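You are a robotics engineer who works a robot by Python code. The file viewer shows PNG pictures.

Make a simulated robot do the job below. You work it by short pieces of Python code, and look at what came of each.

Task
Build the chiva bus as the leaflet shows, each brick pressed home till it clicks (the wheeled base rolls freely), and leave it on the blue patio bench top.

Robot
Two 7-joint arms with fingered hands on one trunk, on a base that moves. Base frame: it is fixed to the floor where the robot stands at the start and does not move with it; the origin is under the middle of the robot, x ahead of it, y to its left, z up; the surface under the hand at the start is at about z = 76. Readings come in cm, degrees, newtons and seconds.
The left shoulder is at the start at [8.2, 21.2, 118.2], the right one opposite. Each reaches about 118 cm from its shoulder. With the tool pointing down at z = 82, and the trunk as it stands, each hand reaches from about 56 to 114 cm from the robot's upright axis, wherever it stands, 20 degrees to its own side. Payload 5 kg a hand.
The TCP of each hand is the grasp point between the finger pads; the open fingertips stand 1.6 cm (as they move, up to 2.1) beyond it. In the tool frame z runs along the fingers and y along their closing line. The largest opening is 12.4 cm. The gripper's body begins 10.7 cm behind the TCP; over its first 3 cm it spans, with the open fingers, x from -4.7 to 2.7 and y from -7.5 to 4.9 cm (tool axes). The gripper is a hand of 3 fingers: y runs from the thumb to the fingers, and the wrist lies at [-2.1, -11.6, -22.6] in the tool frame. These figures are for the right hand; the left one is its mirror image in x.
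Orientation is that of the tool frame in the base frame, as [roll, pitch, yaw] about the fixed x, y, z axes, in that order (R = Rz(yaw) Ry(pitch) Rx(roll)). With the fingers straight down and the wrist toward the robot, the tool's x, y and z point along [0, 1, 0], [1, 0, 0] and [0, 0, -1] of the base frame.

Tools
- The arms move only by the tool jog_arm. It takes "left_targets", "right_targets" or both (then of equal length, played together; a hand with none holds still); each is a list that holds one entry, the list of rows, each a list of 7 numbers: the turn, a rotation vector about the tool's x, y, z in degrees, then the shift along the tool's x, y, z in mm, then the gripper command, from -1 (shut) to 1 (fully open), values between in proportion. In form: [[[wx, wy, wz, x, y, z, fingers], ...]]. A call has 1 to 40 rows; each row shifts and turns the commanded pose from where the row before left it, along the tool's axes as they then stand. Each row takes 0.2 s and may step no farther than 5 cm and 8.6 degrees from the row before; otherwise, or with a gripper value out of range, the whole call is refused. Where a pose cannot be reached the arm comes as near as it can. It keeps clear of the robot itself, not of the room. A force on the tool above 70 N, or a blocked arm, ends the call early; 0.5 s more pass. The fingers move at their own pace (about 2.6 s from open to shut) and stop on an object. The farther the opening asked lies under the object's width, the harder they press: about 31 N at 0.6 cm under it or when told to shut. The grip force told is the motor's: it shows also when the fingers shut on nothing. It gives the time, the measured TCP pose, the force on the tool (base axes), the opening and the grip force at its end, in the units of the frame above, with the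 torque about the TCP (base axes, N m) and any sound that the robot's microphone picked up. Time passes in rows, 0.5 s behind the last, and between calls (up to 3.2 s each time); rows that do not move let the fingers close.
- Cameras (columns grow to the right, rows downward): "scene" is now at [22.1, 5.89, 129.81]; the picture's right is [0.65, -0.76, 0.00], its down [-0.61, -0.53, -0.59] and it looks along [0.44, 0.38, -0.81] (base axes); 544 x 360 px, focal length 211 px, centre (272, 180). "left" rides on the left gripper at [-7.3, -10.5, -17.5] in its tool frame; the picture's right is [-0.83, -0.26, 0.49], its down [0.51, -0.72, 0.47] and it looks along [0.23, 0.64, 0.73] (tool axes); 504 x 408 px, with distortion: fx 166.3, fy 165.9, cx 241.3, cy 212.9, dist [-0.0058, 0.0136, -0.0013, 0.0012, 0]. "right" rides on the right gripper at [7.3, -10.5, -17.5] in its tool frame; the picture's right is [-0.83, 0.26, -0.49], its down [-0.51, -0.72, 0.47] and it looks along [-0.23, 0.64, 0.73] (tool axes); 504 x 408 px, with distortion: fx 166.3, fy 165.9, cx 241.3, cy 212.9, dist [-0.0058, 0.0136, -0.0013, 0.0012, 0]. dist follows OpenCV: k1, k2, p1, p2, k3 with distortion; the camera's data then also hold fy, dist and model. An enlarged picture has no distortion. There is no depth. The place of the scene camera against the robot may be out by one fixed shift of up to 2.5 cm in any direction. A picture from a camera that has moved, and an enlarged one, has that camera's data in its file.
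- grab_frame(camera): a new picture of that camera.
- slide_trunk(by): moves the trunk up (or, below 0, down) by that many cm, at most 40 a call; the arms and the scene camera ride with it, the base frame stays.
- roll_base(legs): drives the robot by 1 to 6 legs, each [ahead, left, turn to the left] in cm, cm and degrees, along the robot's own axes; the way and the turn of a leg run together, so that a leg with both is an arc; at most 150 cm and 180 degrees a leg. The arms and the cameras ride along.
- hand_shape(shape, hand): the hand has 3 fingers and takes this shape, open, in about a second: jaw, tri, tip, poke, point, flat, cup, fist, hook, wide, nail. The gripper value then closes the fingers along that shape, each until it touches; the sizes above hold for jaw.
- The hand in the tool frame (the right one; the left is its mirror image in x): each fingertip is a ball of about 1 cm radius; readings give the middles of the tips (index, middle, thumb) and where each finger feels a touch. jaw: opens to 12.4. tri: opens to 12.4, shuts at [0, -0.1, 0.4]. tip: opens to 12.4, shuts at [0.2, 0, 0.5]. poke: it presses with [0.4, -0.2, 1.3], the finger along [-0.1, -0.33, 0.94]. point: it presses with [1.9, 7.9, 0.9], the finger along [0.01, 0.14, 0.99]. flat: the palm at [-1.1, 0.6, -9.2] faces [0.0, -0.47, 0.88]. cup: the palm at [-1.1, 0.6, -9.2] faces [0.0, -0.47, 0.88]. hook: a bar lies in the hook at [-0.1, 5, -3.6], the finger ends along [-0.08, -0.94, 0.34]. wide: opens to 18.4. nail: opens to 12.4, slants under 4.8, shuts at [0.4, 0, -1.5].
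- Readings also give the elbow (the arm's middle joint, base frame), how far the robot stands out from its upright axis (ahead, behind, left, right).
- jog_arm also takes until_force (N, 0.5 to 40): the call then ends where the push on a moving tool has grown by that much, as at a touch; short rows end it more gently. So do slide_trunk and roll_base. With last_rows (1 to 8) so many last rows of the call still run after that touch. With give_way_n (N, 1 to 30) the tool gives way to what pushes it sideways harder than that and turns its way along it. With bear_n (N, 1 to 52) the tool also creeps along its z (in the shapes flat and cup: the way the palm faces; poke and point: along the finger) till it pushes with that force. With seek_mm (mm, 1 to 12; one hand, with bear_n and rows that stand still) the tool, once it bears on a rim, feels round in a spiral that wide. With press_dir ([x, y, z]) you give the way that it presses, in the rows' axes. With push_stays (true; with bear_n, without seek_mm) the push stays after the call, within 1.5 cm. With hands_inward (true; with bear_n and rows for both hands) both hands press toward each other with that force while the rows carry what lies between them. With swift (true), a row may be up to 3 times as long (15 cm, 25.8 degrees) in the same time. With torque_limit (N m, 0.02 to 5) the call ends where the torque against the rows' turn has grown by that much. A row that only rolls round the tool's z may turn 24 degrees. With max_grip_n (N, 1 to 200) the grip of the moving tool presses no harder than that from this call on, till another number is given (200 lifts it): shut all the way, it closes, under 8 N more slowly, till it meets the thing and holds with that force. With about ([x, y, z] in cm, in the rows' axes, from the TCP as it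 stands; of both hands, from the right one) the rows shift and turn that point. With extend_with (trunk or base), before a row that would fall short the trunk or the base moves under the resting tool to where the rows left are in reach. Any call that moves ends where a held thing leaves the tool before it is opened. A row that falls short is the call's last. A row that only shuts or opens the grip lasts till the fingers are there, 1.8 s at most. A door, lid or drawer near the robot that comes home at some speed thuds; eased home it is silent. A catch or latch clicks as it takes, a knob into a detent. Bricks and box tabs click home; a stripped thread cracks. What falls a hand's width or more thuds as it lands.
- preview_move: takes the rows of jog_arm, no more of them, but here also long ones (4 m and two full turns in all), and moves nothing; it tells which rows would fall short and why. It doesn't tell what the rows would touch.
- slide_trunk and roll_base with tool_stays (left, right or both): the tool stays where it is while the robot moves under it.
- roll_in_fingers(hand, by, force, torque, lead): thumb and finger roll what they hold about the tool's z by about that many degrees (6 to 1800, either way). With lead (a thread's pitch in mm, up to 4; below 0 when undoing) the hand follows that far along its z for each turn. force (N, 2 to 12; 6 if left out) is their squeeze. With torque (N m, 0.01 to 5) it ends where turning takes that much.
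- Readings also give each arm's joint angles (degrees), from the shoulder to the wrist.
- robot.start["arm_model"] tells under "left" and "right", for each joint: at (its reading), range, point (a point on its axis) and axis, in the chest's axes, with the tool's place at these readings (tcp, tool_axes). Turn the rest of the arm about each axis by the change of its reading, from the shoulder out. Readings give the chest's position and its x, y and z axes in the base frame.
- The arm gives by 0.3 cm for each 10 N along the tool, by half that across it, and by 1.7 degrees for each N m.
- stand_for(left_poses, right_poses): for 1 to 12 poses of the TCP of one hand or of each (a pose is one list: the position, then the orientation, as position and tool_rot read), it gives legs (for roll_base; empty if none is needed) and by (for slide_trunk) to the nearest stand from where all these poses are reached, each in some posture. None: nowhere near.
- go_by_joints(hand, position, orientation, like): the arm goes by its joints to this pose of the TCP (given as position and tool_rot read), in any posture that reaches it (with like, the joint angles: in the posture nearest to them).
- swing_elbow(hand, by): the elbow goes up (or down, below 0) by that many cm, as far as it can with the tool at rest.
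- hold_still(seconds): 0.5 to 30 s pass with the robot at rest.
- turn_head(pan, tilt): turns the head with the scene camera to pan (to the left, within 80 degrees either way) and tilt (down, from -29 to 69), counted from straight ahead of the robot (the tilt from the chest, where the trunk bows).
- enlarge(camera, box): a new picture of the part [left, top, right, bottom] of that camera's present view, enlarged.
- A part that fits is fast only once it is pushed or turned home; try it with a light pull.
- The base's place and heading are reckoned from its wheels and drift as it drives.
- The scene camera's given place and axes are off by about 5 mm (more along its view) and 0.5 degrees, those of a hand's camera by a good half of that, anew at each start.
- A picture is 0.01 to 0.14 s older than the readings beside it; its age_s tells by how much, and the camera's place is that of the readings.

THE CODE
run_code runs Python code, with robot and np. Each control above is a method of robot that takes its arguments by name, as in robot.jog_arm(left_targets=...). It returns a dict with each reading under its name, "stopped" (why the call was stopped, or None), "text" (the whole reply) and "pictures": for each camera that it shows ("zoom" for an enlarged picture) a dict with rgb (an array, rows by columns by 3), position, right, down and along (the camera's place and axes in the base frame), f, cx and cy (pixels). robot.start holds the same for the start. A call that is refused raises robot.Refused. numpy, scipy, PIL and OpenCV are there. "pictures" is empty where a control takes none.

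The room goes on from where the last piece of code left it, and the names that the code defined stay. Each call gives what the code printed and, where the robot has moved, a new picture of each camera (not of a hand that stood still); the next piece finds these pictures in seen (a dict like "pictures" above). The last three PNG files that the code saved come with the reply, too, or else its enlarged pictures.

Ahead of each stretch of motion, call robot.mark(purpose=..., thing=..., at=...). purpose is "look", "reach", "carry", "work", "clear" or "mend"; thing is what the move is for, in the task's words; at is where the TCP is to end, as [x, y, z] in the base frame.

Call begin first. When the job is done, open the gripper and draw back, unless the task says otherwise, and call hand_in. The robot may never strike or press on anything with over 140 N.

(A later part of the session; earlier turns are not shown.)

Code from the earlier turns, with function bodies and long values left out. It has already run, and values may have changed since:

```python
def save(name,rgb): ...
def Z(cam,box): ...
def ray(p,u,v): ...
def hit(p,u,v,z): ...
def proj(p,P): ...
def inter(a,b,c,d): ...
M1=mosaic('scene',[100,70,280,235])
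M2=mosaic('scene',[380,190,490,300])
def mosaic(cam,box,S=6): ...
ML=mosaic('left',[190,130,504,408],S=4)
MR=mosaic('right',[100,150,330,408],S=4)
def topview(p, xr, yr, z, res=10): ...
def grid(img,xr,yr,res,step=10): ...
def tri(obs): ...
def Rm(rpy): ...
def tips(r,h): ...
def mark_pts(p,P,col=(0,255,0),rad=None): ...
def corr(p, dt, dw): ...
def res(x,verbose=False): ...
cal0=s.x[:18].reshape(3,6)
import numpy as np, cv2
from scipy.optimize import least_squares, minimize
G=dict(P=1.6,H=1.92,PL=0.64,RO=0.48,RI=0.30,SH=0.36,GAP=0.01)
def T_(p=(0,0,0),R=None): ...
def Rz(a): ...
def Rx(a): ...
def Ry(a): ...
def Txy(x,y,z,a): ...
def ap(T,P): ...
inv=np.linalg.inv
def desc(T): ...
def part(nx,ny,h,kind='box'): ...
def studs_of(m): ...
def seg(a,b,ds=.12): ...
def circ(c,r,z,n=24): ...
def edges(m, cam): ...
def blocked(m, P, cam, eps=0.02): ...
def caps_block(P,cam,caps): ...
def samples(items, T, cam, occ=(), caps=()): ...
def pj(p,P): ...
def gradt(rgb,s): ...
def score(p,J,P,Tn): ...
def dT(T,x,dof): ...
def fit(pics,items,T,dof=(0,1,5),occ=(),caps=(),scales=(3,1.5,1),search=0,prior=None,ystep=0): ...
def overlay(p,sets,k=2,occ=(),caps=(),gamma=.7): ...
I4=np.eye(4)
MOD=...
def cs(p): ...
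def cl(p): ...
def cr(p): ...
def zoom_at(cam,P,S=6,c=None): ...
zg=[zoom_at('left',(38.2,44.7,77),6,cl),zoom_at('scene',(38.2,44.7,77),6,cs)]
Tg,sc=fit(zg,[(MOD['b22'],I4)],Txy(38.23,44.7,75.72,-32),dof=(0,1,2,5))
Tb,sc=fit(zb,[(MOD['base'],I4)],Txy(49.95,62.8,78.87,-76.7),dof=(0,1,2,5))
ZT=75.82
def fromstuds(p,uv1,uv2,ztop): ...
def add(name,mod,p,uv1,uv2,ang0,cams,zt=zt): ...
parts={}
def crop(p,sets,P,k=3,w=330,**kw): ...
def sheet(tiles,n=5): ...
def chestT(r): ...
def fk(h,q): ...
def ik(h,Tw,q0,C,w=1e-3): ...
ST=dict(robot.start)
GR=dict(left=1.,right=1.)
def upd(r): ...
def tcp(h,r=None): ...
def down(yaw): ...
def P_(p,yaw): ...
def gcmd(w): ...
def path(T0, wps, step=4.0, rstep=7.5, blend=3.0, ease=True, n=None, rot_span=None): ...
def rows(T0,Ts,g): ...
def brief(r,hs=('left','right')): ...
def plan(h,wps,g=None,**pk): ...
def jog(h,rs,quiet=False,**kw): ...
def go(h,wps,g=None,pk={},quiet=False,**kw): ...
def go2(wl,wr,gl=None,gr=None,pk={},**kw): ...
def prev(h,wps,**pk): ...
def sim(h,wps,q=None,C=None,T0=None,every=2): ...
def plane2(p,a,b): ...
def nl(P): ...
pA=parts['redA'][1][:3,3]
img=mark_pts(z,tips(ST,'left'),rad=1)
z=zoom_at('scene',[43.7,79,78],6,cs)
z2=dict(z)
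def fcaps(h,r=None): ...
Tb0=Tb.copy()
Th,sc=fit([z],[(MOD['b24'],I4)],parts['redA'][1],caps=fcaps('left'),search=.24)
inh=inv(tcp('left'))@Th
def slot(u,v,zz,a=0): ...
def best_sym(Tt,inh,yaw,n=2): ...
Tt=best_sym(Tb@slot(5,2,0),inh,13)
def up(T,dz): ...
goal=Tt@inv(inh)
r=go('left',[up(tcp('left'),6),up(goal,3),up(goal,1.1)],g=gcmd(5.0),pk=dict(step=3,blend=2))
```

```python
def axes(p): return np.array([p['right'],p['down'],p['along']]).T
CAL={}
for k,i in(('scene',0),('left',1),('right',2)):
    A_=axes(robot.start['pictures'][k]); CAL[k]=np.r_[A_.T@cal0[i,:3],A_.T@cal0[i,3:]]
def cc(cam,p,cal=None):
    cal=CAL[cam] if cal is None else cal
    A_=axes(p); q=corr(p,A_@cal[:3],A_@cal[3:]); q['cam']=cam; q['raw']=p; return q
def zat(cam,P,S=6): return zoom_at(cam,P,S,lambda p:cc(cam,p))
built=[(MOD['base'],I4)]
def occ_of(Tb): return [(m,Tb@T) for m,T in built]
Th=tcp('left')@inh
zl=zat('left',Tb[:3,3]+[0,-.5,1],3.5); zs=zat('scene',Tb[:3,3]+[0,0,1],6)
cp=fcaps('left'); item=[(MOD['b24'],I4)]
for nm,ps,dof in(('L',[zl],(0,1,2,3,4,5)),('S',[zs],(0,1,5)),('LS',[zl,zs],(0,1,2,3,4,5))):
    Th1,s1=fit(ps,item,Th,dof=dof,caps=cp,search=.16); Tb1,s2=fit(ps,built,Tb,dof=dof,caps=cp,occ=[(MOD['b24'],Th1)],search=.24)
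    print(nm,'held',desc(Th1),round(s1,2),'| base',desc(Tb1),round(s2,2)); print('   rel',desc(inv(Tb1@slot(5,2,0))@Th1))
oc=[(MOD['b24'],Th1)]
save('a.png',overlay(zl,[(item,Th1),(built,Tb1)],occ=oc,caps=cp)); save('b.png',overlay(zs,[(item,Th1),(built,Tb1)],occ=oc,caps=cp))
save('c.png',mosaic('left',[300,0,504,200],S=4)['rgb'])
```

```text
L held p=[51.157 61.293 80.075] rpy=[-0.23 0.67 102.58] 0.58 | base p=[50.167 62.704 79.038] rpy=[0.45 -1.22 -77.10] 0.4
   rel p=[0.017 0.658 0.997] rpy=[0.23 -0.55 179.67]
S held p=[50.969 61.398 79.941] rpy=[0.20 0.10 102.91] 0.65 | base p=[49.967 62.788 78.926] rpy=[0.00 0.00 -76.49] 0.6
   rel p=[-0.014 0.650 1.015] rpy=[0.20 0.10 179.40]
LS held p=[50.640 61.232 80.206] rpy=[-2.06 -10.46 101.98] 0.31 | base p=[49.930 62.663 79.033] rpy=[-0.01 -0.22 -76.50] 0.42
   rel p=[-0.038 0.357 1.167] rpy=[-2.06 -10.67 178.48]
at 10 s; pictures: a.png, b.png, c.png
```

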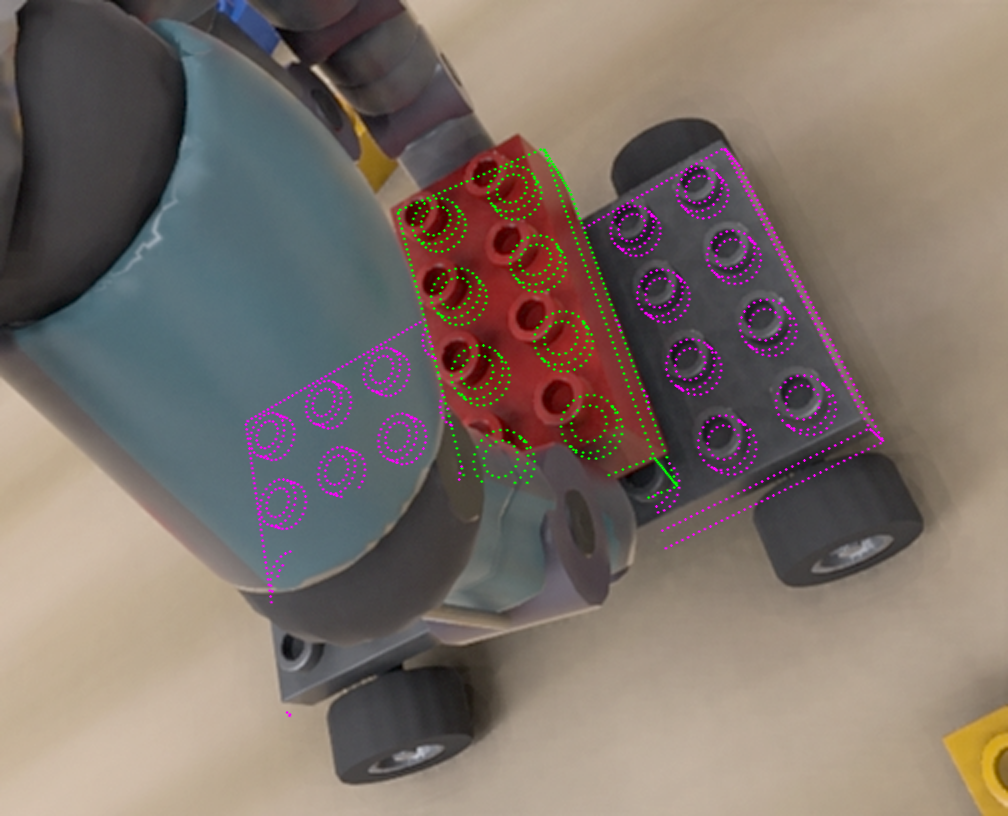

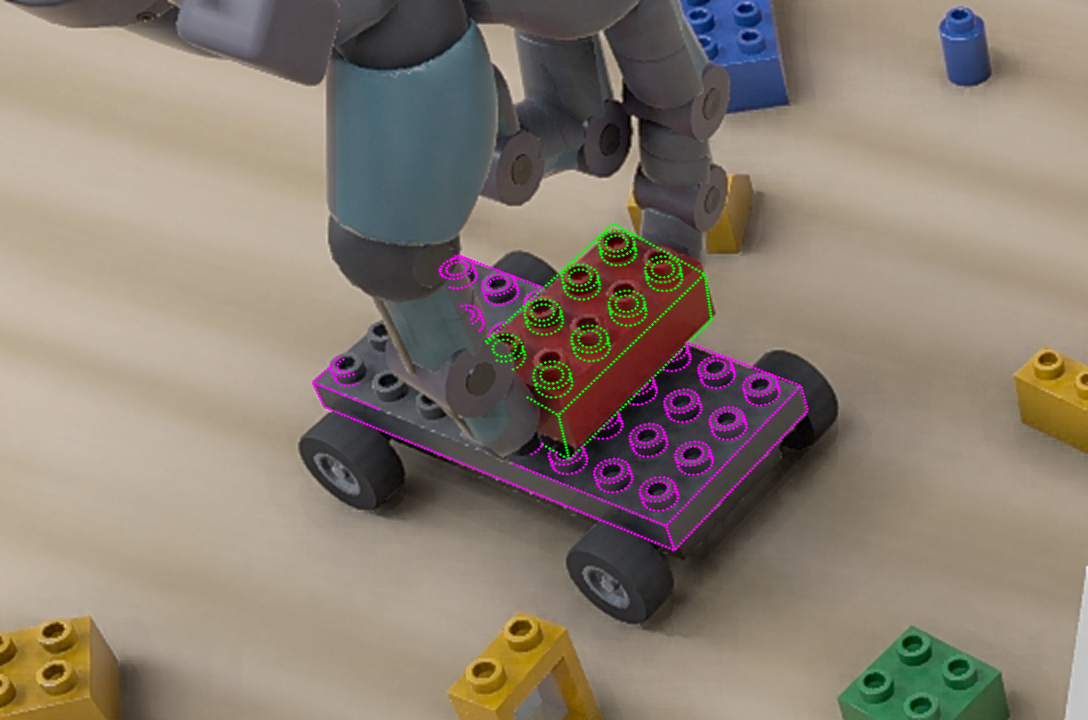

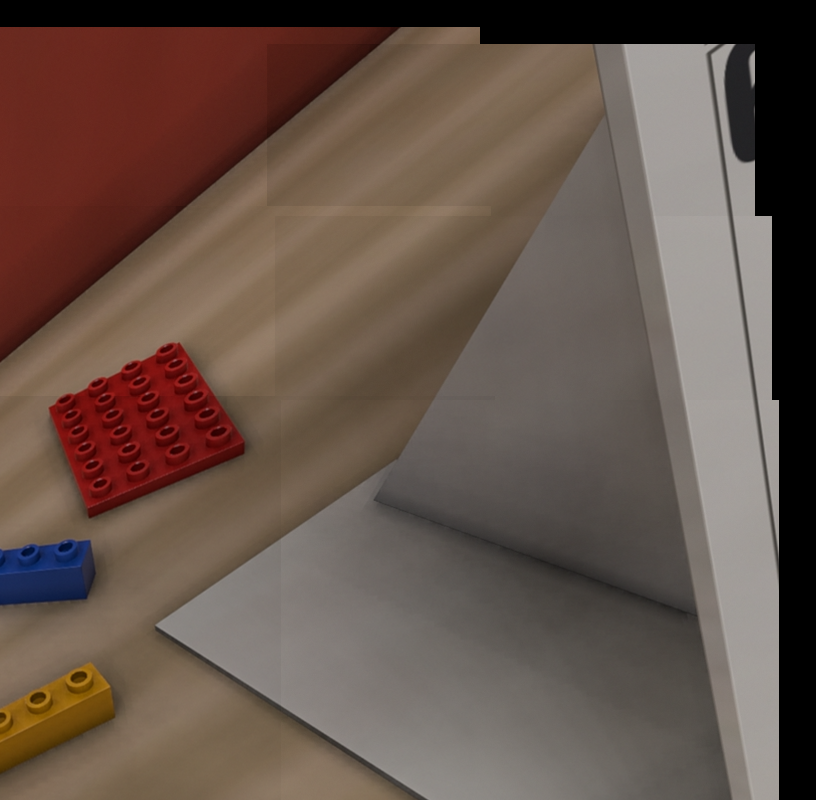

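```python
OBS=[]
def meta(p): return {k:v for k,v in p['raw'].items() if k!='rgb'}
def keypts(items,T,p,occ=(),caps=()):
    P,_=samples(items,T,p['position'],occ,caps); uv=pj(p,ap(T,P)); h,w=p['rgb'].shape[:2]
    P=P[(uv[:,0]>0)&(uv[:,0]<w)&(uv[:,1]>0)&(uv[:,1]<h)]
    return P[np.linspace(0,len(P)-1,16).astype(int)]
def observe(p,oid,items,T,dof=(0,1,2,5),occ=(),caps=(),search=.24,minsc=.4,w=1.,init=True):
    if init: T,sc=fit([p],items,T,dof=(0,1,5),occ=occ,caps=caps,search=search,scales=(3,1.5))
    T,sc=fit([p],items,T,dof=dof,occ=occ,caps=caps,scales=(1.5,1))
    if sc>minsc:
        P=keypts(items,T,p,occ,caps); OBS.append(dict(cam=p['cam'],p=meta(p),oid=oid,P=P,uv=pj(p,ap(T,P)),w=w))
    return T,sc
def it(n): return [(MOD[parts[n][0]],I4)]
old={'scene':[(M1,['redA','yel24','blue24','greenA','greenB','yp','winA','wind','base']),(M2,['brown'])],'left':[(ML,['redB','greenA','greenB','winA','y14','b14','roof','base'])],'right':[(MR,['brown'])]}
for cam,ls in old.items():
    for p,ns in ls:
        q=cc(cam,p)
        for n in ns:
            T,sc=observe(q,n,built if n=='base' else it(n),Tb0 if n=='base' else parts[n][1],search=0); print(cam,n,desc(T),round(sc,2))
for n in ['redB','greenA','greenB','winA','y14','b14','roof']:
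    q=zat('left',parts[n][1][:3,3]+[0,0,1],5); T,sc=observe(q,n,it(n),parts[n][1],search=.48); print('now',n,desc(T),round(sc,2))
def fcaps(h,r=None):
    r=r or ST; T=tcp(h,r); t=np.array(r[h+'_fingertips']); s=1 if h=='left' else -1
    c=[(t[0],t[0]+[0,.5,-2.5],1.15),(t[0]+[0,.5,-2.5],t[0]+[-.3*s,0,-6],1.3),(t[2],t[2]+[0,-1.1,-2.2],1.3),(t[2]+[0,-1.1,-2.2],np.array([0,t[2][1]*.5-3.6,-6]),1.6),(np.array([0,t[2][1]*.5-3.6,-6]),np.array([0,-4,-10.]),2.1)]
    return [(ap(T,a),ap(T,b),r_) for a,b,r_ in c]
cp=fcaps('left')
ThL,sc=observe(zl,'held1',item,Txy(51.157,61.293,80.075,102.6),caps=cp); print(desc(ThL),sc)
TbL,sc=observe(zl,'base',built,Txy(50.1,62.7,79.0,-76.6),caps=cp,occ=[(MOD['b24'],ThL)]); print(desc(TbL),sc)
ThS,sc=observe(zs,'held1',item,Txy(50.969,61.398,79.94,102.9),caps=cp); print(desc(ThS),sc)
TbS,sc=observe(zs,'base',built,Tb0,caps=cp,occ=[(MOD['b24'],ThS)]); print(desc(TbS),sc)
save('a.png',overlay(zl,[(item,ThL),(built,TbL)],occ=[(MOD['b24'],ThL)],caps=cp))
```

```text
scene redA p=[43.634 78.592 76.131] rpy=[0.00 0.00 39.43] 0.74
scene yel24 p=[32.775 66.884 75.657] rpy=[0.00 0.00 58.91] 0.78
scene blue24 p=[66.931 76.396 74.681] rpy=[0.00 0.00 -35.07] 0.67
scene greenA p=[50.028 47.727 74.945] rpy=[0.00 0.00 -82.58] 0.76
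scene greenB p=[38.455 45.303 74.909] rpy=[0.00 0.00 -120.98] 0.75
scene yp p=[33.789 53.999 75.362] rpy=[0.00 0.00 -107.45] 0.82
scene winA p=[42.383 55.080 75.142] rpy=[0.00 0.00 16.24] 0.76
scene wind p=[41.081 25.745 75.583] rpy=[0.00 0.00 13.24] 0.65
scene base p=[49.803 62.486 79.222] rpy=[0.00 0.00 -76.52] 0.73
scene brown p=[61.233 -10.496 75.674] rpy=[0.00 0.00 173.33] 0.67
left redB p=[79.838 58.891 75.806] rpy=[0.00 0.00 -152.69] 0.63
left greenA p=[49.628 47.090 75.617] rpy=[0.00 0.00 -81.83] 0.62
left greenB p=[38.209 44.701 75.843] rpy=[0.00 0.00 -121.51] 0.7
left winA p=[42.053 54.539 75.164] rpy=[0.00 0.00 16.88] 0.55
left y14 p=[61.082 51.063 75.771] rpy=[0.00 0.00 7.40] 0.7
left b14 p=[69.936 48.908 75.819] rpy=[0.00 0.00 -32.12] 0.62
left roof p=[77.018 41.104 75.216] rpy=[0.00 0.00 -6.41] 0.33
left base p=[49.940 62.785 79.113] rpy=[0.00 0.00 -76.54] 0.7
right brown p=[61.162 -10.628 75.480] rpy=[0.00 0.00 172.95] 0.63
now redB p=[79.929 58.800 75.992] rpy=[0.00 0.00 -152.62] 0.63
now greenA p=[49.786 47.070 75.846] rpy=[0.00 0.00 -82.13] 0.65
now greenB p=[38.311 44.623 75.688] rpy=[0.00 0.00 -121.81] 0.3
now winA p=[42.313 54.492 75.716] rpy=[0.00 0.00 17.02] 0.58
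now y14 p=[61.193 51.003 75.914] rpy=[0.00 0.00 7.43] 0.73
now b14 p=[70.045 48.845 75.979] rpy=[0.00 0.00 -32.29] 0.7
now roof p=[77.073 41.130 76.065] rpy=[0.00 0.00 -6.48] 0.66
p=[51.112 61.285 80.140] rpy=[0.00 0.00 102.73] 0.6395290486765166
p=[50.113 62.687 79.195] rpy=[0.00 0.00 -76.79] 0.6233118444663645
p=[50.991 61.436 79.913] rpy=[0.00 0.00 102.77] 0.6661162724049281
p=[49.851 62.554 79.155] rpy=[0.00 0.00 -76.50] 0.6393703110132719
at 10 s; pictures: a.png
```

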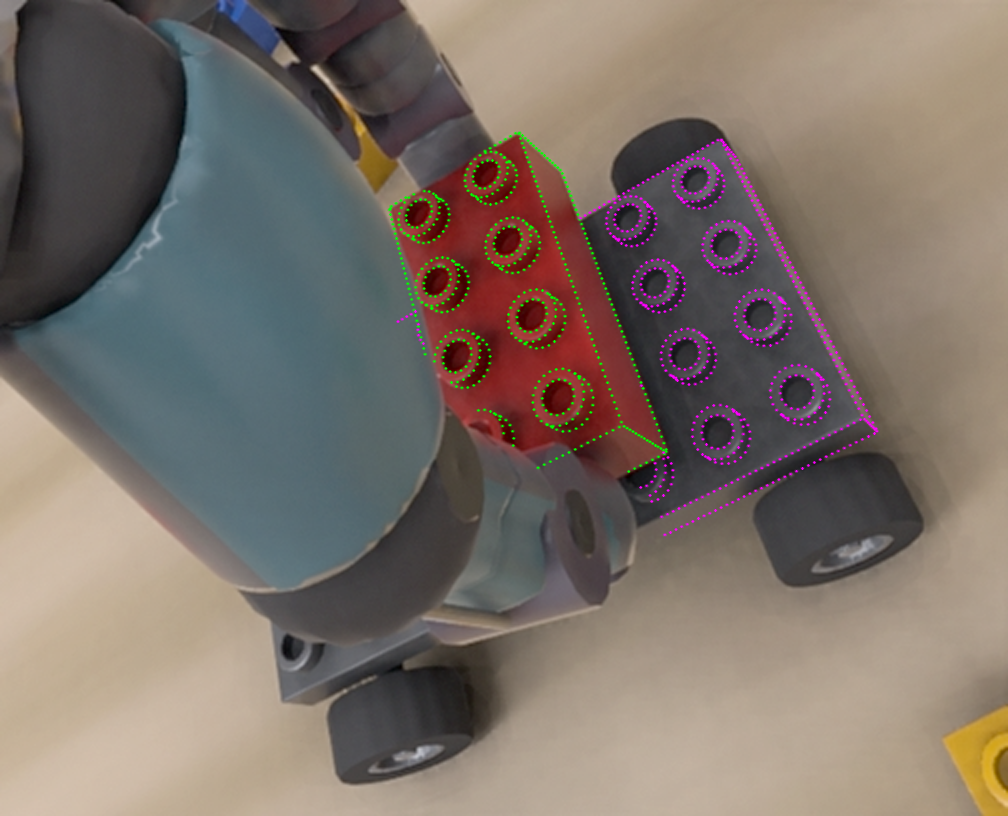

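```python
cases=[(zl,'b24',ThL,cp),(zg[0],'b22',Tg,()),(zg[1],'b22',Tg,()),(cc('scene',M1),'b24',parts['yel24'][1],()),(zat('left',parts['y14'][1][:3,3],6),'b14',Txy(61.193,51.003,75.914,7.43),())]
G0=dict(G)
for p,mod,T,cp_ in cases:
    J=gradt(p['rgb'],1.); m=dict(MOD[mod])
    def f(x):
        G.update(RO=x[4],RI=x[5],SH=x[6],GAP=x[7]); m['h']=x[8]
        Q=dT(T,x[:4],(0,1,2,5)); P,Tn=samples([(m,I4)],Q,p['position'],(),cp_)
        return -score(p,J,ap(Q,P),Tn@Q[:3,:3].T)/len(P)
    x0=np.array([0,0,0,0,.47,.3,.36,.02,1.92])
    r_=minimize(f,x0,method='Nelder-Mead',options=dict(initial_simplex=np.vstack([x0,x0+np.eye(9)*.02]),xatol=1e-3,fatol=1e-4,maxfev=900))
    print(mod,np.round(r_.x,3),round(-r_.fun,3))
G.update(G0)
```

```text
b24 [ 0.    -0.     0.005 -0.     0.47   0.3    0.36   0.02   1.92 ] 0.645
b22 [-0.    -0.    -0.081 -0.004  0.471  0.317  0.476  0.031  1.92 ] 0.747
b22 [ 2.900e-02 -1.000e-03 -1.400e-02  1.800e-02  4.340e-01  3.360e-01
  3.600e-01  3.600e-02  1.834e+00] 0.774
b24 [ 0.012 -0.014  0.016 -0.006  0.451  0.24   0.431  0.035  1.849] 0.794
b14 [ 0.005 -0.003  0.011 -0.     0.463  0.295  0.438  0.017  1.863] 0.754
at 10 s; pictures: 226_zoom.png
```

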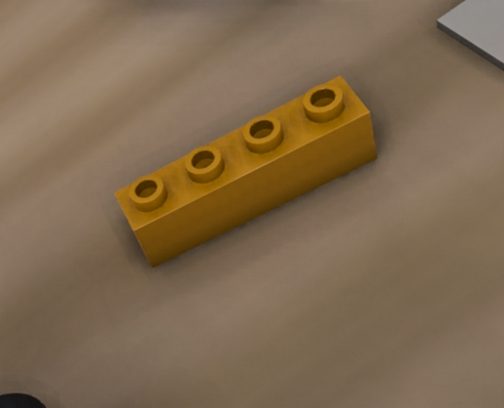

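```python
G.update(RO=.463,SH=.44,RI=.295,GAP=.025)
OBS=[]
for cam,ls in old.items():
    for p,ns in ls:
        q=cc(cam,p)
        for n in ns:
            T,sc=observe(q,n,built if n=='base' else it(n),Tb0 if n=='base' else parts[n][1],search=.16,minsc=.5); print(cam,n,desc(T),round(sc,2))
for n in ['redB','greenA','winA','y14','b14','roof']:
    q=zat('left',parts[n][1][:3,3]+[0,0,1],5); T,sc=observe(q,n,it(n),parts[n][1],search=.32,minsc=.5); print('now',n,desc(T),round(sc,2))
ThL,sc=observe(zl,'held1',item,ThL,caps=cp,w=2); print(desc(ThL),sc)
TbL,sc=observe(zl,'base',built,TbL,caps=cp,occ=[(MOD['b24'],ThL)],w=2); print(desc(TbL),sc)
ThS,sc=observe(zs,'held1',item,ThS,caps=cp); print(desc(ThS),sc)
TbS,sc=observe(zs,'base',built,Tb0,caps=cp,occ=[(MOD['b24'],ThS)]); print(desc(TbS),sc)
OBJ={n:dict(T=parts[n][1],kind='table') for n in parts}
OBJ['base']=dict(T=Tb0,kind='base')
OBJ['held1']=dict(T=ThL,kind='held',tcp=tcp('left'),y=-.17,zg=77.65)
def bundle(verbose=True):
    ids=sorted({o['oid'] for o in OBS}); off={}; x0=[*CAL['scene'],*CAL['left'],*CAL['right'],ZT,HB]
    for n in ids:
        T=OBJ[n]['T']; off[n]=len(x0); x0+=[T[0,3],T[1,3],np.degrees(np.arctan2(T[1,0],T[0,0]))]
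        if OBJ[n]['kind']=='held': x0+=[T[2,3]]
    def pose(x,n):
        a=x[off[n]:]; k=OBJ[n]['kind']
        return Txy(a[0],a[1],x[18] if k=='table' else x[18]+x[19] if k=='base' else a[3],a[2])
    def f(x):
        cal=dict(scene=x[:6],left=x[6:12],right=x[12:18])
        r=[x[:3]/2,x[3:6]/.4,x[6:9]/[.25,.25,.45],x[9:12]/.3,x[12:15]/[.25,.25,.45],x[15:18]/.3,[(x[18]-76)/.5]]
        for o in OBS:
            r.append(((pj(cc(o['cam'],o['p'],cal[o['cam']]),ap(pose(x,o['oid']),o['P']))-o['uv'])*o['w']/2.).ravel())
        for n in ids:
            b=OBJ[n]
            if b['kind']=='held':
                t=(inv(b['tcp'])@pose(x,n))[:3,3]; r.append([(t[1]-b['y'])/.04,(t[2]-(b['zg']-x[18]))/.08])
        return np.concatenate(r)
    s=least_squares(f,np.array(x0,float),loss='soft_l1',x_scale='jac')
    x=s.x
    if verbose:
        print(np.round(x[:18].reshape(3,6),3),np.round(x[18:20],3)); k=19
        out=[]
        for o in OBS:
            e=s.fun[k:k+32]*2/o['w']; k+=32; out.append('%s/%s %.1f'%(o['cam'][0],o['oid'],np.sqrt((e**2).mean())))
        print(', '.join(out)); print(np.round(s.fun[k:],1))
    return x,{n:pose(x,n) for n in ids}
HB=3.12
x,poses=bundle()
print(desc(poses['base']),desc(poses['held1']),'\nrel',desc(inv(poses['base']@slot(5,2,0))@poses['held1']),'\ninh',desc(inv(tcp('left'))@poses['held1']))
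```

```text
scene redA p=[43.737 78.945 75.822] rpy=[0.00 0.00 39.52] 0.75
scene yel24 p=[32.739 66.587 75.871] rpy=[0.00 0.00 58.79] 0.79
scene blue24 p=[66.804 76.171 74.798] rpy=[0.00 0.00 -35.33] 0.69
scene greenA p=[49.792 47.375 75.378] rpy=[0.00 0.00 -82.01] 0.76
scene greenB p=[38.358 45.063 75.209] rpy=[0.00 0.00 -120.67] 0.76
scene yp p=[33.745 53.767 75.576] rpy=[0.00 0.00 -107.48] 0.83
scene winA p=[42.434 55.229 74.943] rpy=[0.00 0.00 16.32] 0.77
scene wind p=[41.042 25.711 75.652] rpy=[0.00 0.00 13.19] 0.65
scene base p=[49.862 62.610 79.043] rpy=[0.00 0.00 -76.50] 0.75
scene brown p=[61.034 -10.403 75.910] rpy=[0.00 0.00 173.23] 0.69
left redB p=[79.796 58.870 75.791] rpy=[0.00 0.00 -152.83] 0.63
left greenA p=[49.609 47.129 75.804] rpy=[0.00 0.00 -81.90] 0.64
left greenB p=[38.200 44.699 75.737] rpy=[0.00 0.00 -121.35] 0.71
left winA p=[42.111 54.518 75.553] rpy=[0.00 0.00 17.03] 0.55
left y14 p=[60.969 51.072 76.042] rpy=[0.00 0.00 7.46] 0.7
left b14 p=[69.914 48.896 75.795] rpy=[0.00 0.00 -31.98] 0.62
left roof p=[76.915 41.225 76.004] rpy=[0.00 0.00 -6.35] 0.66
left base p=[49.940 62.763 79.144] rpy=[0.00 0.00 -76.60] 0.72
right brown p=[61.157 -10.492 75.671] rpy=[0.00 0.00 173.00] 0.63
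now redB p=[79.925 58.799 75.929] rpy=[0.00 0.00 -152.81] 0.62
now greenA p=[49.730 47.107 75.975] rpy=[0.00 0.00 -82.11] 0.66
now winA p=[42.313 54.470 75.872] rpy=[0.00 0.00 16.62] 0.6
now y14 p=[61.146 51.009 75.935] rpy=[0.00 0.00 7.35] 0.75
now b14 p=[70.108 48.833 75.873] rpy=[0.00 0.00 -32.23] 0.72
now roof p=[77.006 41.144 76.044] rpy=[0.00 0.00 -6.48] 0.7
p=[51.121 61.287 80.058] rpy=[0.00 0.00 102.77] 0.6533134911279295
p=[50.097 62.675 79.163] rpy=[0.00 0.00 -76.72] 0.6272712613243894
p=[51.142 61.792 79.551] rpy=[0.00 0.00 102.89] 0.6685618781141109
p=[49.879 62.600 79.060] rpy=[0.00 0.00 -76.55] 0.6542882466750451
[[ 0.183 -2.266  1.571 -0.076 -0.111 -0.326]
 [-0.718  0.579 -0.079 -0.325  0.03  -0.496]
 [-0.116 -0.372  0.099  0.264 -0.107  0.036]] [75.841  3.156]
s/redA 0.1, s/yel24 0.0, s/blue24 0.4, s/greenA 0.4, s/greenB 0.4, s/yp 0.1, s/winA 0.4, s/wind 0.1, s/base 0.1, s/brown 0.1, l/redB 0.3, l/greenA 0.2, l/greenB 0.3, l/winA 0.4, l/y14 0.2, l/b14 0.3, l/roof 0.7, l/base 0.4, r/brown 0.4, l/redB 0.2, l/greenA 0.2, l/winA 0.3, l/y14 0.1, l/b14 0.3, l/roof 0.5, l/held1 0.3, l/base 0.1, s/held1 0.5, s/base 0.2
[ 0.8 -0.6]
p=[49.564 63.416 78.997] rpy=[0.00 0.00 -76.08] p=[50.545 61.987 80.009] rpy=[0.00 0.00 103.36] 
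rel p=[0.023 0.608 1.011] rpy=[0.00 0.00 179.45] 
inh p=[0.805 -0.140 1.760] rpy=[179.80 0.10 -0.16]
at 10 s; pictures: 234_zoom.png, 236_zoom.png, 238_zoom.png
```

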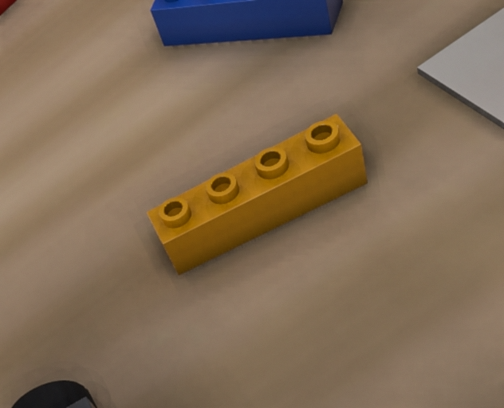

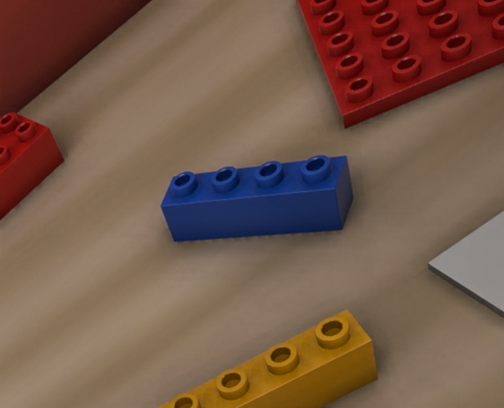

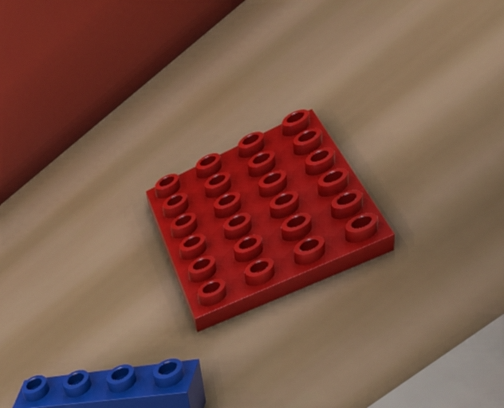

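```python
tp=tips(ST,'left'); print(ST['left_touch'] if 'left_touch' in ST else None)
zr=zat('left',tp[[0,2]].mean(0),4)
save('a.png',cv2.resize(mark_pts(zr['raw'],tp,rad=1),None,fx=2,fy=2))
save('b.png',cv2.resize(mark_pts(zs,tp,rad=1),None,fx=2,fy=2))
p=zr['raw']; print(ap(inv(tcp('left')),p['position']), inv(tcp('left'))[:3,:3]@axes(p))
p=robot.start['pictures']['left']; T0=tcp('left',robot.start); print(ap(inv(T0),p['position']), inv(T0)[:3,:3]@axes(p))
save('c.png',mark_pts(mosaic('left',[180,160,300,320],S=6),tp,rad=1))
```

```text
[[0.0, 2.99, 0.49], None, [-0.05, -3.33, 0.48]]
[ -7.23702597 -10.50317207 -17.6808408 ] [[-0.8297761   0.50822829  0.23025664]
 [-0.26284901 -0.72005652  0.64224403]
 [ 0.49226949  0.47243003  0.73106185]]
[ -7.21951055 -10.72746964 -17.62742643] [[-0.82929151  0.50686212  0.23539458]
 [-0.2594515  -0.72228431  0.64099236]
 [ 0.49494814  0.47051608  0.73059027]]
at 10 s; pictures: a.png, b.png, c.png
```

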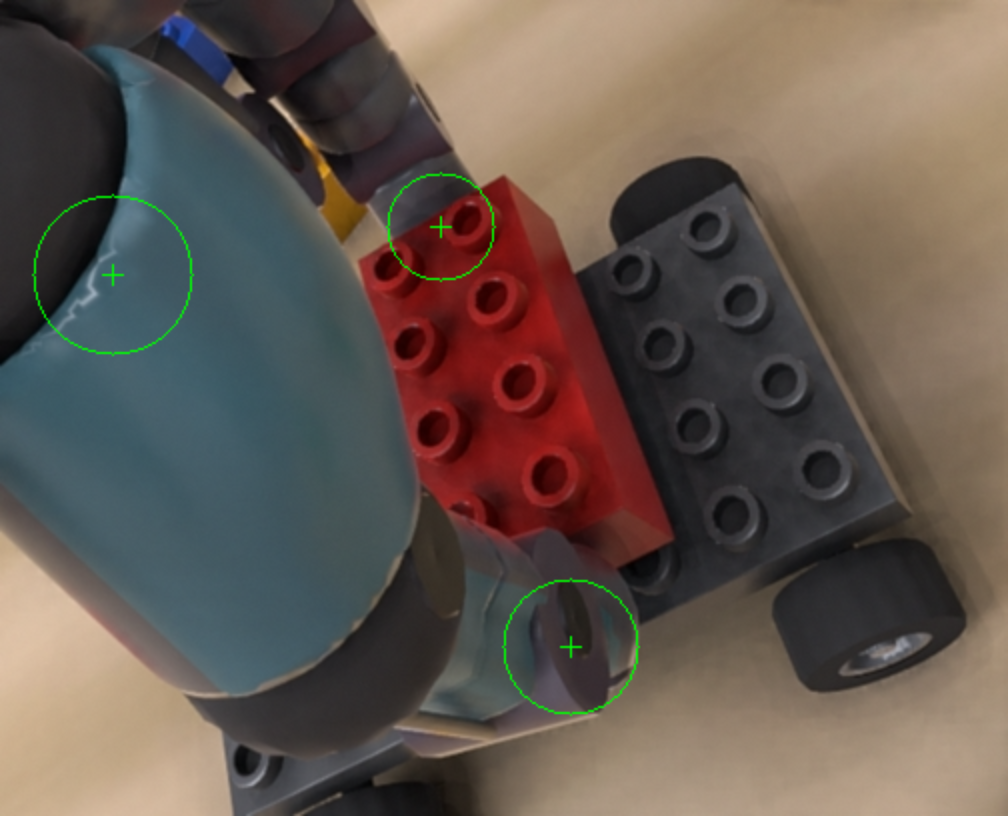

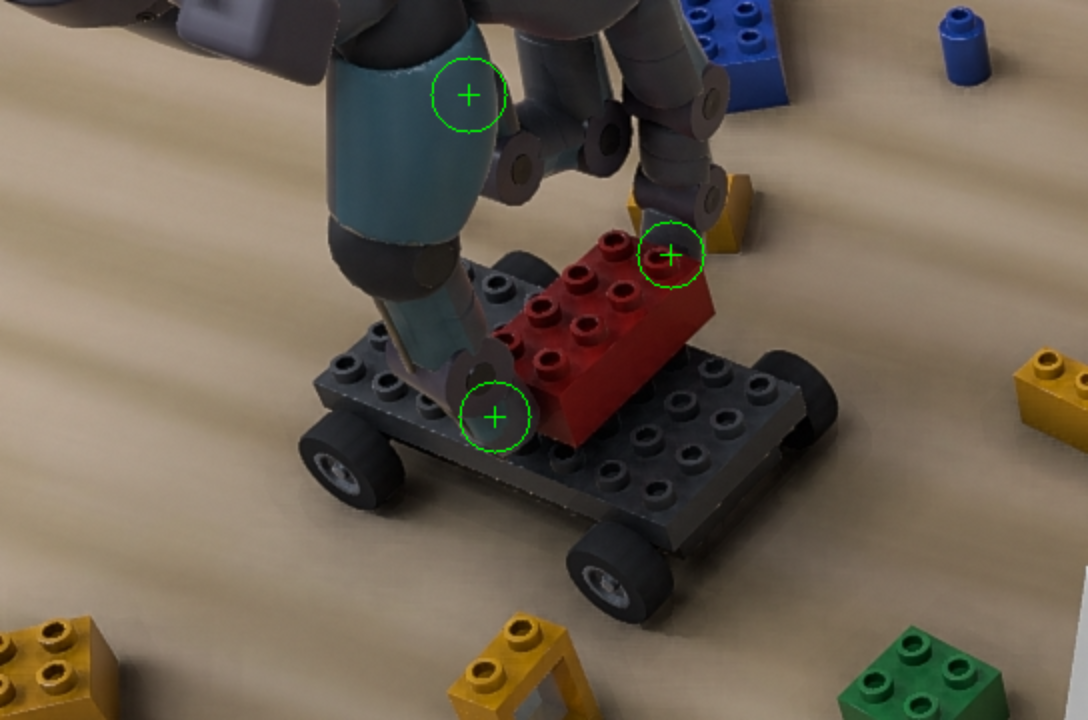

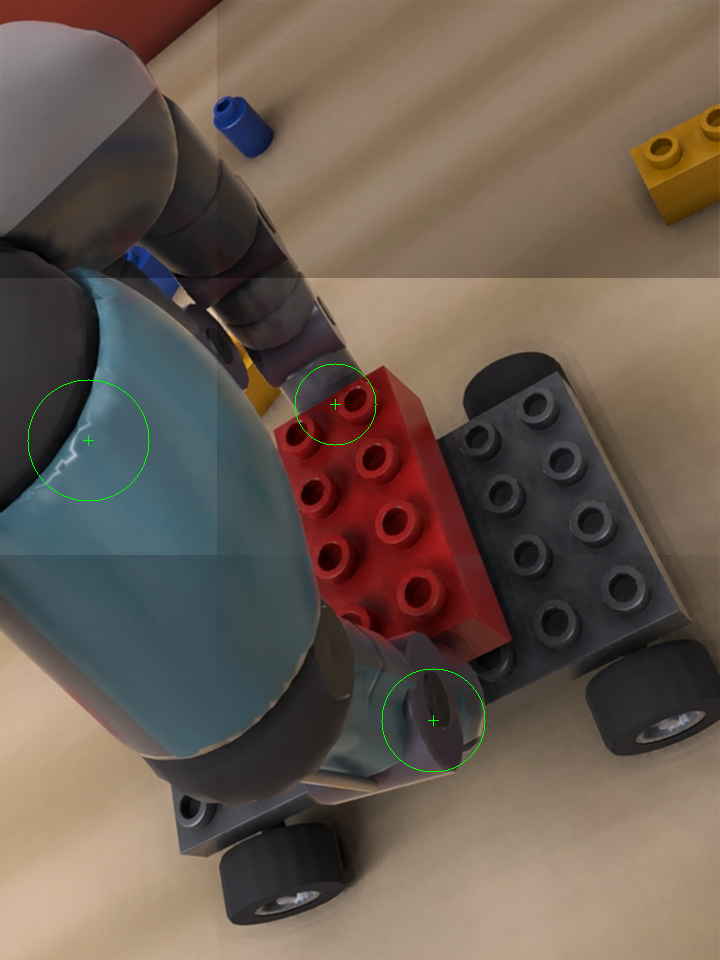

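```python
HIST=[]
def loghand(h):
    p=robot.grab_frame(camera=h)['pictures'][h]; D=inv(tcp(h))@T_(p['position'],axes(p)); HIST.append((h,D)); return D
loghand('left')
def move_part(h,Tnow,Twant):
    return Twant@inv(Tnow)@tcp(h)
Tb=poses['base']; Th=poses['held1']
Tt=Tb@slot(5,2,0,180)
r=go('left',[move_part('left',Th,up(Tt,.6))],pk=dict(step=.5,ease=False))
print(desc(loghand('left')))
def measure(h,mod,Th,Tb,S=3.5,cams=None,show=True,dofh=(0,1,2,5),search=.24):
    cp=fcaps(h); item=[(MOD[mod],I4)]; out=[]
    for cam in cams or [h]:
        z=zat(cam,Th[:3,3]+[0,0,.5],S if cam!='scene' else 6)
        T1,s1=fit([z],item,Th,caps=cp,search=search,scales=(3,1.5),dof=(0,1,5) if 5 in dofh else (0,1))
        if cam!='scene': T1,s1=fit([z],item,T1,dof=dofh,caps=cp,scales=(1.5,1))
        oc=[(MOD[mod],T1)]
        T2,s2=fit([z],built,Tb,caps=cp,occ=oc,search=search,scales=(3,1.5))
        if cam!='scene': T2,s2=fit([z],built,T2,dof=(0,1,2,5),caps=cp,occ=oc,scales=(1.5,1))
        print(cam,'held',desc(T1),round(s1,2),'| bus',desc(T2),round(s2,2))
        if show: save(cam+'_m.png',overlay(z,[(item,T1),(built,T2)],occ=oc+occ_of(T2),caps=cp))
        out.append((T1,T2,z))
    return out
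CAL0={k:v.copy() for k,v in CAL.items()}
o=measure('left','b24',up(Txy(50.5,61.15,80.06,103.3),-.4),TbL,cams=['left','scene'])
for T1,T2,z in o: print('rel',desc(inv(T2@slot(5,2,0,180))@T1))
```

```text
t=11.0 stopped=None
 left p=[50.12, 61.08, 81.38] rot=[-179.7, 0.1, 104.2] F=[-0.7, -0.6, 0.0] M=[-0.05, -0.01, 0.02] w=5.46 gf=23.6 tips=[[0.0, 3.62, 0.49], [1.3, -0.31, -7.09], [-0.03, -4.18, 0.39]] q=[13.1, 39.3, 40.0, 121.2, 45.6, -84.0, 6.7] elbow=[-0.31, 53.47, 83.44]
  # left_touch: [[0.03, 3.01, 0.53], -, [0.03, -3.31, 0.35]]
  # left joints allow a turn about the tool's z of: [200.0, -60.0]
p=[-7.229 -10.496 -17.593] rpy=[33.02 -29.51 -162.48]
left held p=[50.387 61.119 79.667] rpy=[0.00 0.00 103.87] 0.65 | bus p=[50.083 62.665 79.093] rpy=[0.00 0.00 -76.78] 0.62
scene held p=[50.176 61.066 79.660] rpy=[0.00 0.00 103.80] 0.64 | bus p=[49.821 62.485 79.163] rpy=[0.00 0.00 -76.56] 0.64
rel p=[0.025 0.058 0.574] rpy=[0.00 0.00 0.65]
rel p=[0.137 -0.015 0.497] rpy=[0.00 0.00 0.36]
at 11 s; pictures: scene, left, left_m.png, scene_m.png
```

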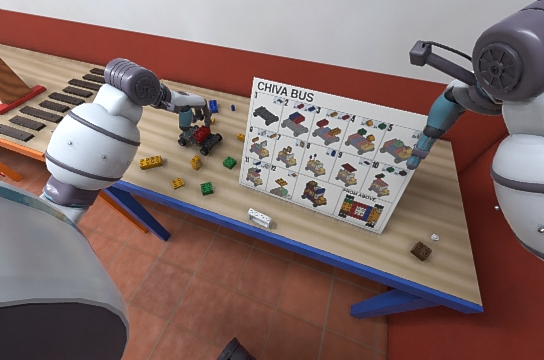

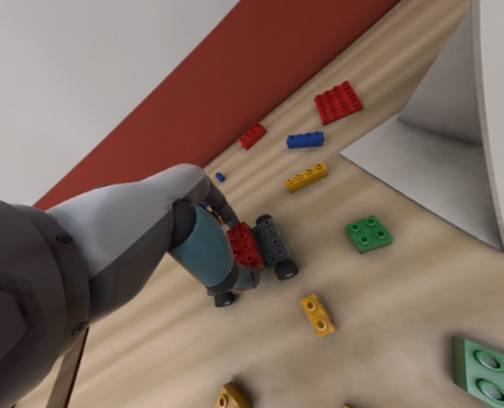

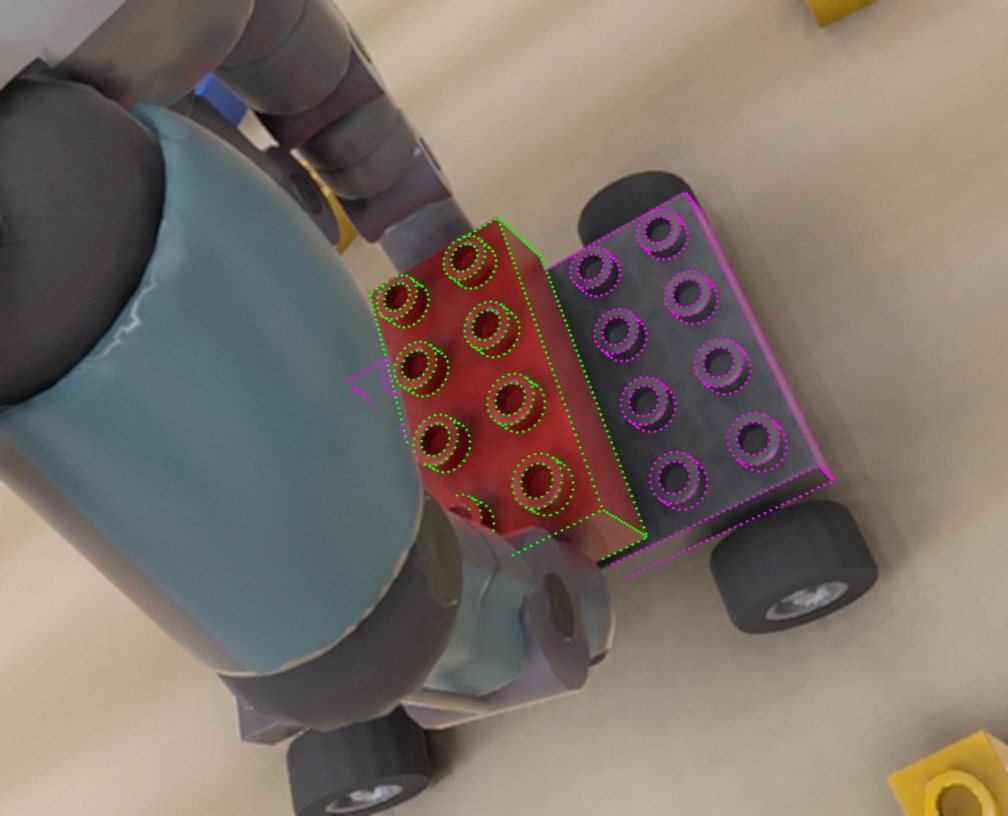

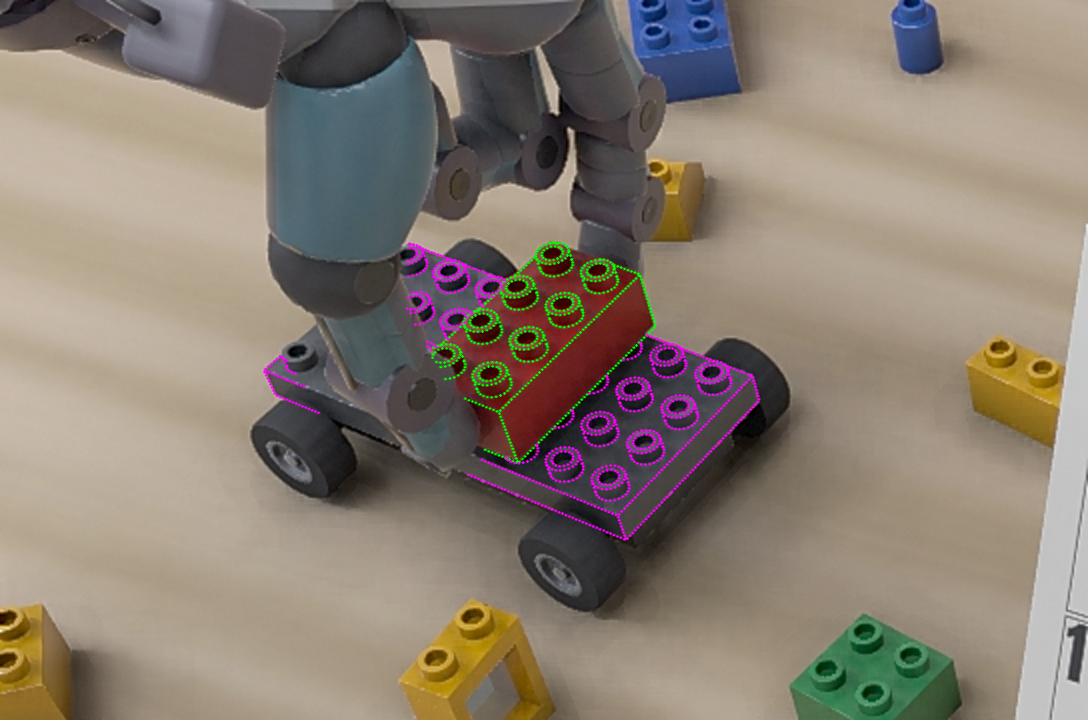

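```python
T1,T2,_=o[0]
Tt=T2@slot(5,2,0,180)
g0=tcp('left'); g1=move_part('left',T1,up(Tt@Txy(0,.01,0,.25),.5))
robot.mark(purpose='work',thing='red 2x4 brick',at=[float(x) for x in up(g1,-.5)[:3,3]])
Ts=[g1]+[up(g1,-.1*k) for k in range(1,13)]
r=jog('left',rows(g0,Ts,GR['left']),until_force=12)
o=measure('left','b24',up(Tt,.2),T2)
for T1,T2,z in o: print('rel',desc(inv(T2@slot(5,2,0,180))@T1))
```

```text
t=13.6 stopped=stopped in row 11 (left hand): the force on the tool changed by as much as was asked; the commanded pose now lies on the row's line, as far along as the tool got
 left p=[50.28, 61.29, 81.06] rot=[-179.8, 0.1, 103.7] F=[0.4, 0.0, 2.2] M=[0.04, -0.04, 0.05] w=5.47 gf=24.2 tips=[[-0.04, 3.6, 0.5], [1.3, -0.31, -7.09], [-0.03, -4.18, 0.39]] q=[13.0, 39.2, 39.8, 120.7, 45.8, -83.4, 6.0] elbow=[-0.19, 53.31, 83.52]
  # left_touch: [[-0.06, 2.99, 0.51], -, [-0.04, -3.31, 0.5]]
  # left joints allow a turn about the tool's z of: [200.0, -60.0]
  # stopped in row 11 (left hand): the force on the tool changed by as much as was asked; the commanded pose now lies on the row's line, as far along as the tool got
left held p=[50.458 61.213 79.283] rpy=[0.00 0.00 103.37] 0.65 | bus p=[50.049 62.710 79.044] rpy=[0.00 0.00 -76.46] 0.63
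rel p=[0.049 -0.047 0.239] rpy=[0.00 0.00 -0.17]
at 14 s; pictures: scene, left, left_m.png
```

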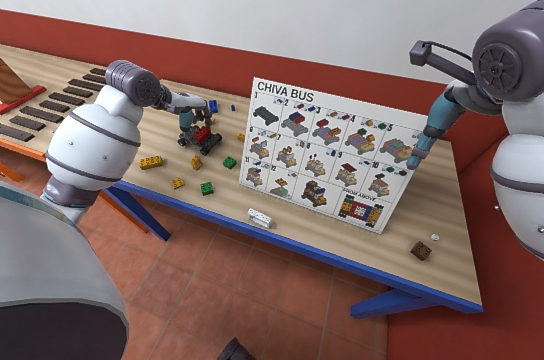

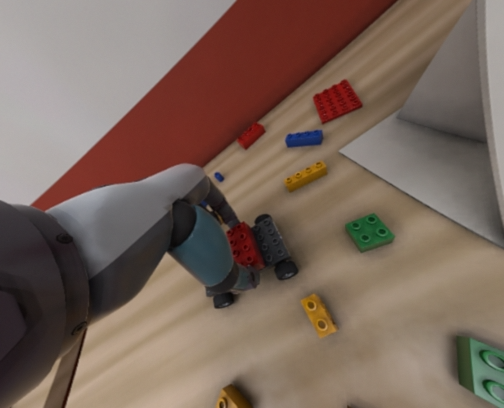

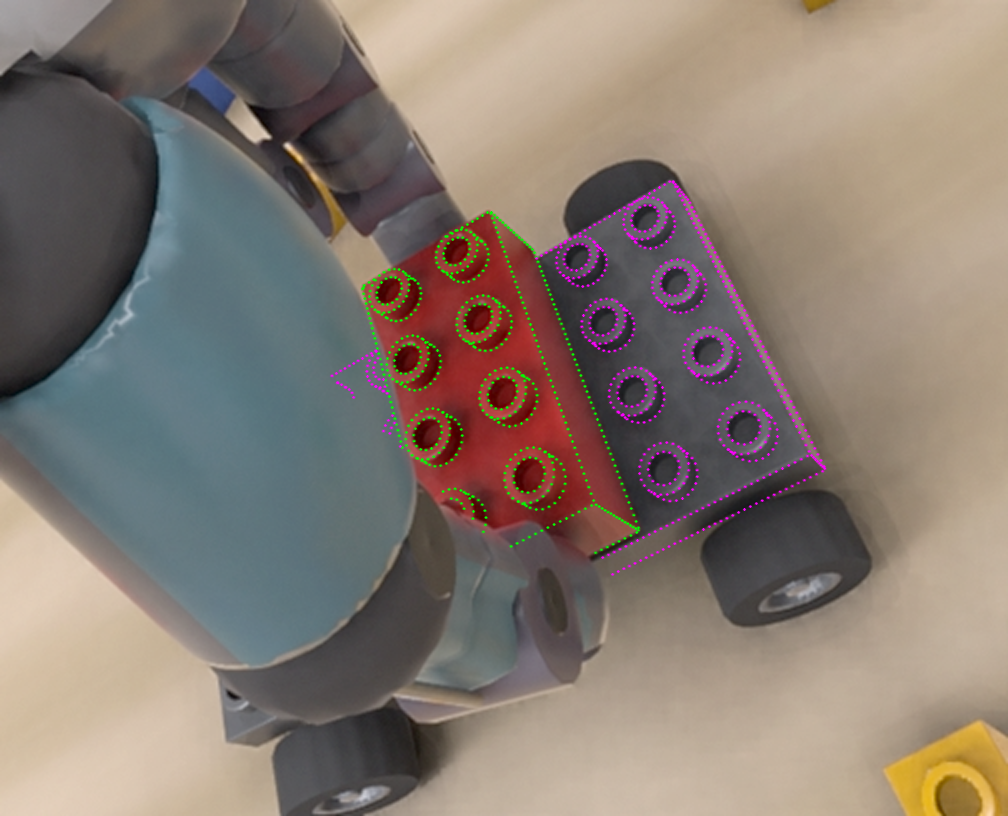

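```python
g0=tcp('left')
r=jog('left',rows(g0,[up(g0,-.15*k) for k in range(1,12)],GR['left']),until_force=30)
o=measure('left','b24',up(Tt,.1),T2)
for T1,T2,z in o: print('rel',desc(inv(T2@slot(5,2,0,180))@T1))
```

```text
t=16.1 stopped=None
 left p=[50.19, 61.05, 80.68] rot=[179.8, -0.1, 103.7] F=[2.4, 0.6, 24.6] M=[-0.03, 0.1, 0.03] w=5.56 gf=27.5 tips=[[-0.04, 3.6, 0.5], [1.3, -0.31, -7.09], [0.08, -4.08, 0.36]] q=[12.7, 38.8, 39.5, 120.5, 45.3, -82.4, 5.8] elbow=[-0.67, 52.82, 83.49]
  # left_touch: [[0.01, 2.94, 0.43], -, [-0.07, -3.35, 0.28]]
  # left joints allow a turn about the tool's z of: [200.0, -70.0]
  # heard: click
left held p=[50.343 61.143 78.902] rpy=[0.00 0.00 103.34] 0.63 | bus p=[49.906 62.625 79.033] rpy=[0.00 0.00 -76.38] 0.61
rel p=[0.056 -0.075 -0.130] rpy=[0.00 0.00 -0.28]
at 16 s; pictures: scene, left, left_m.png
```

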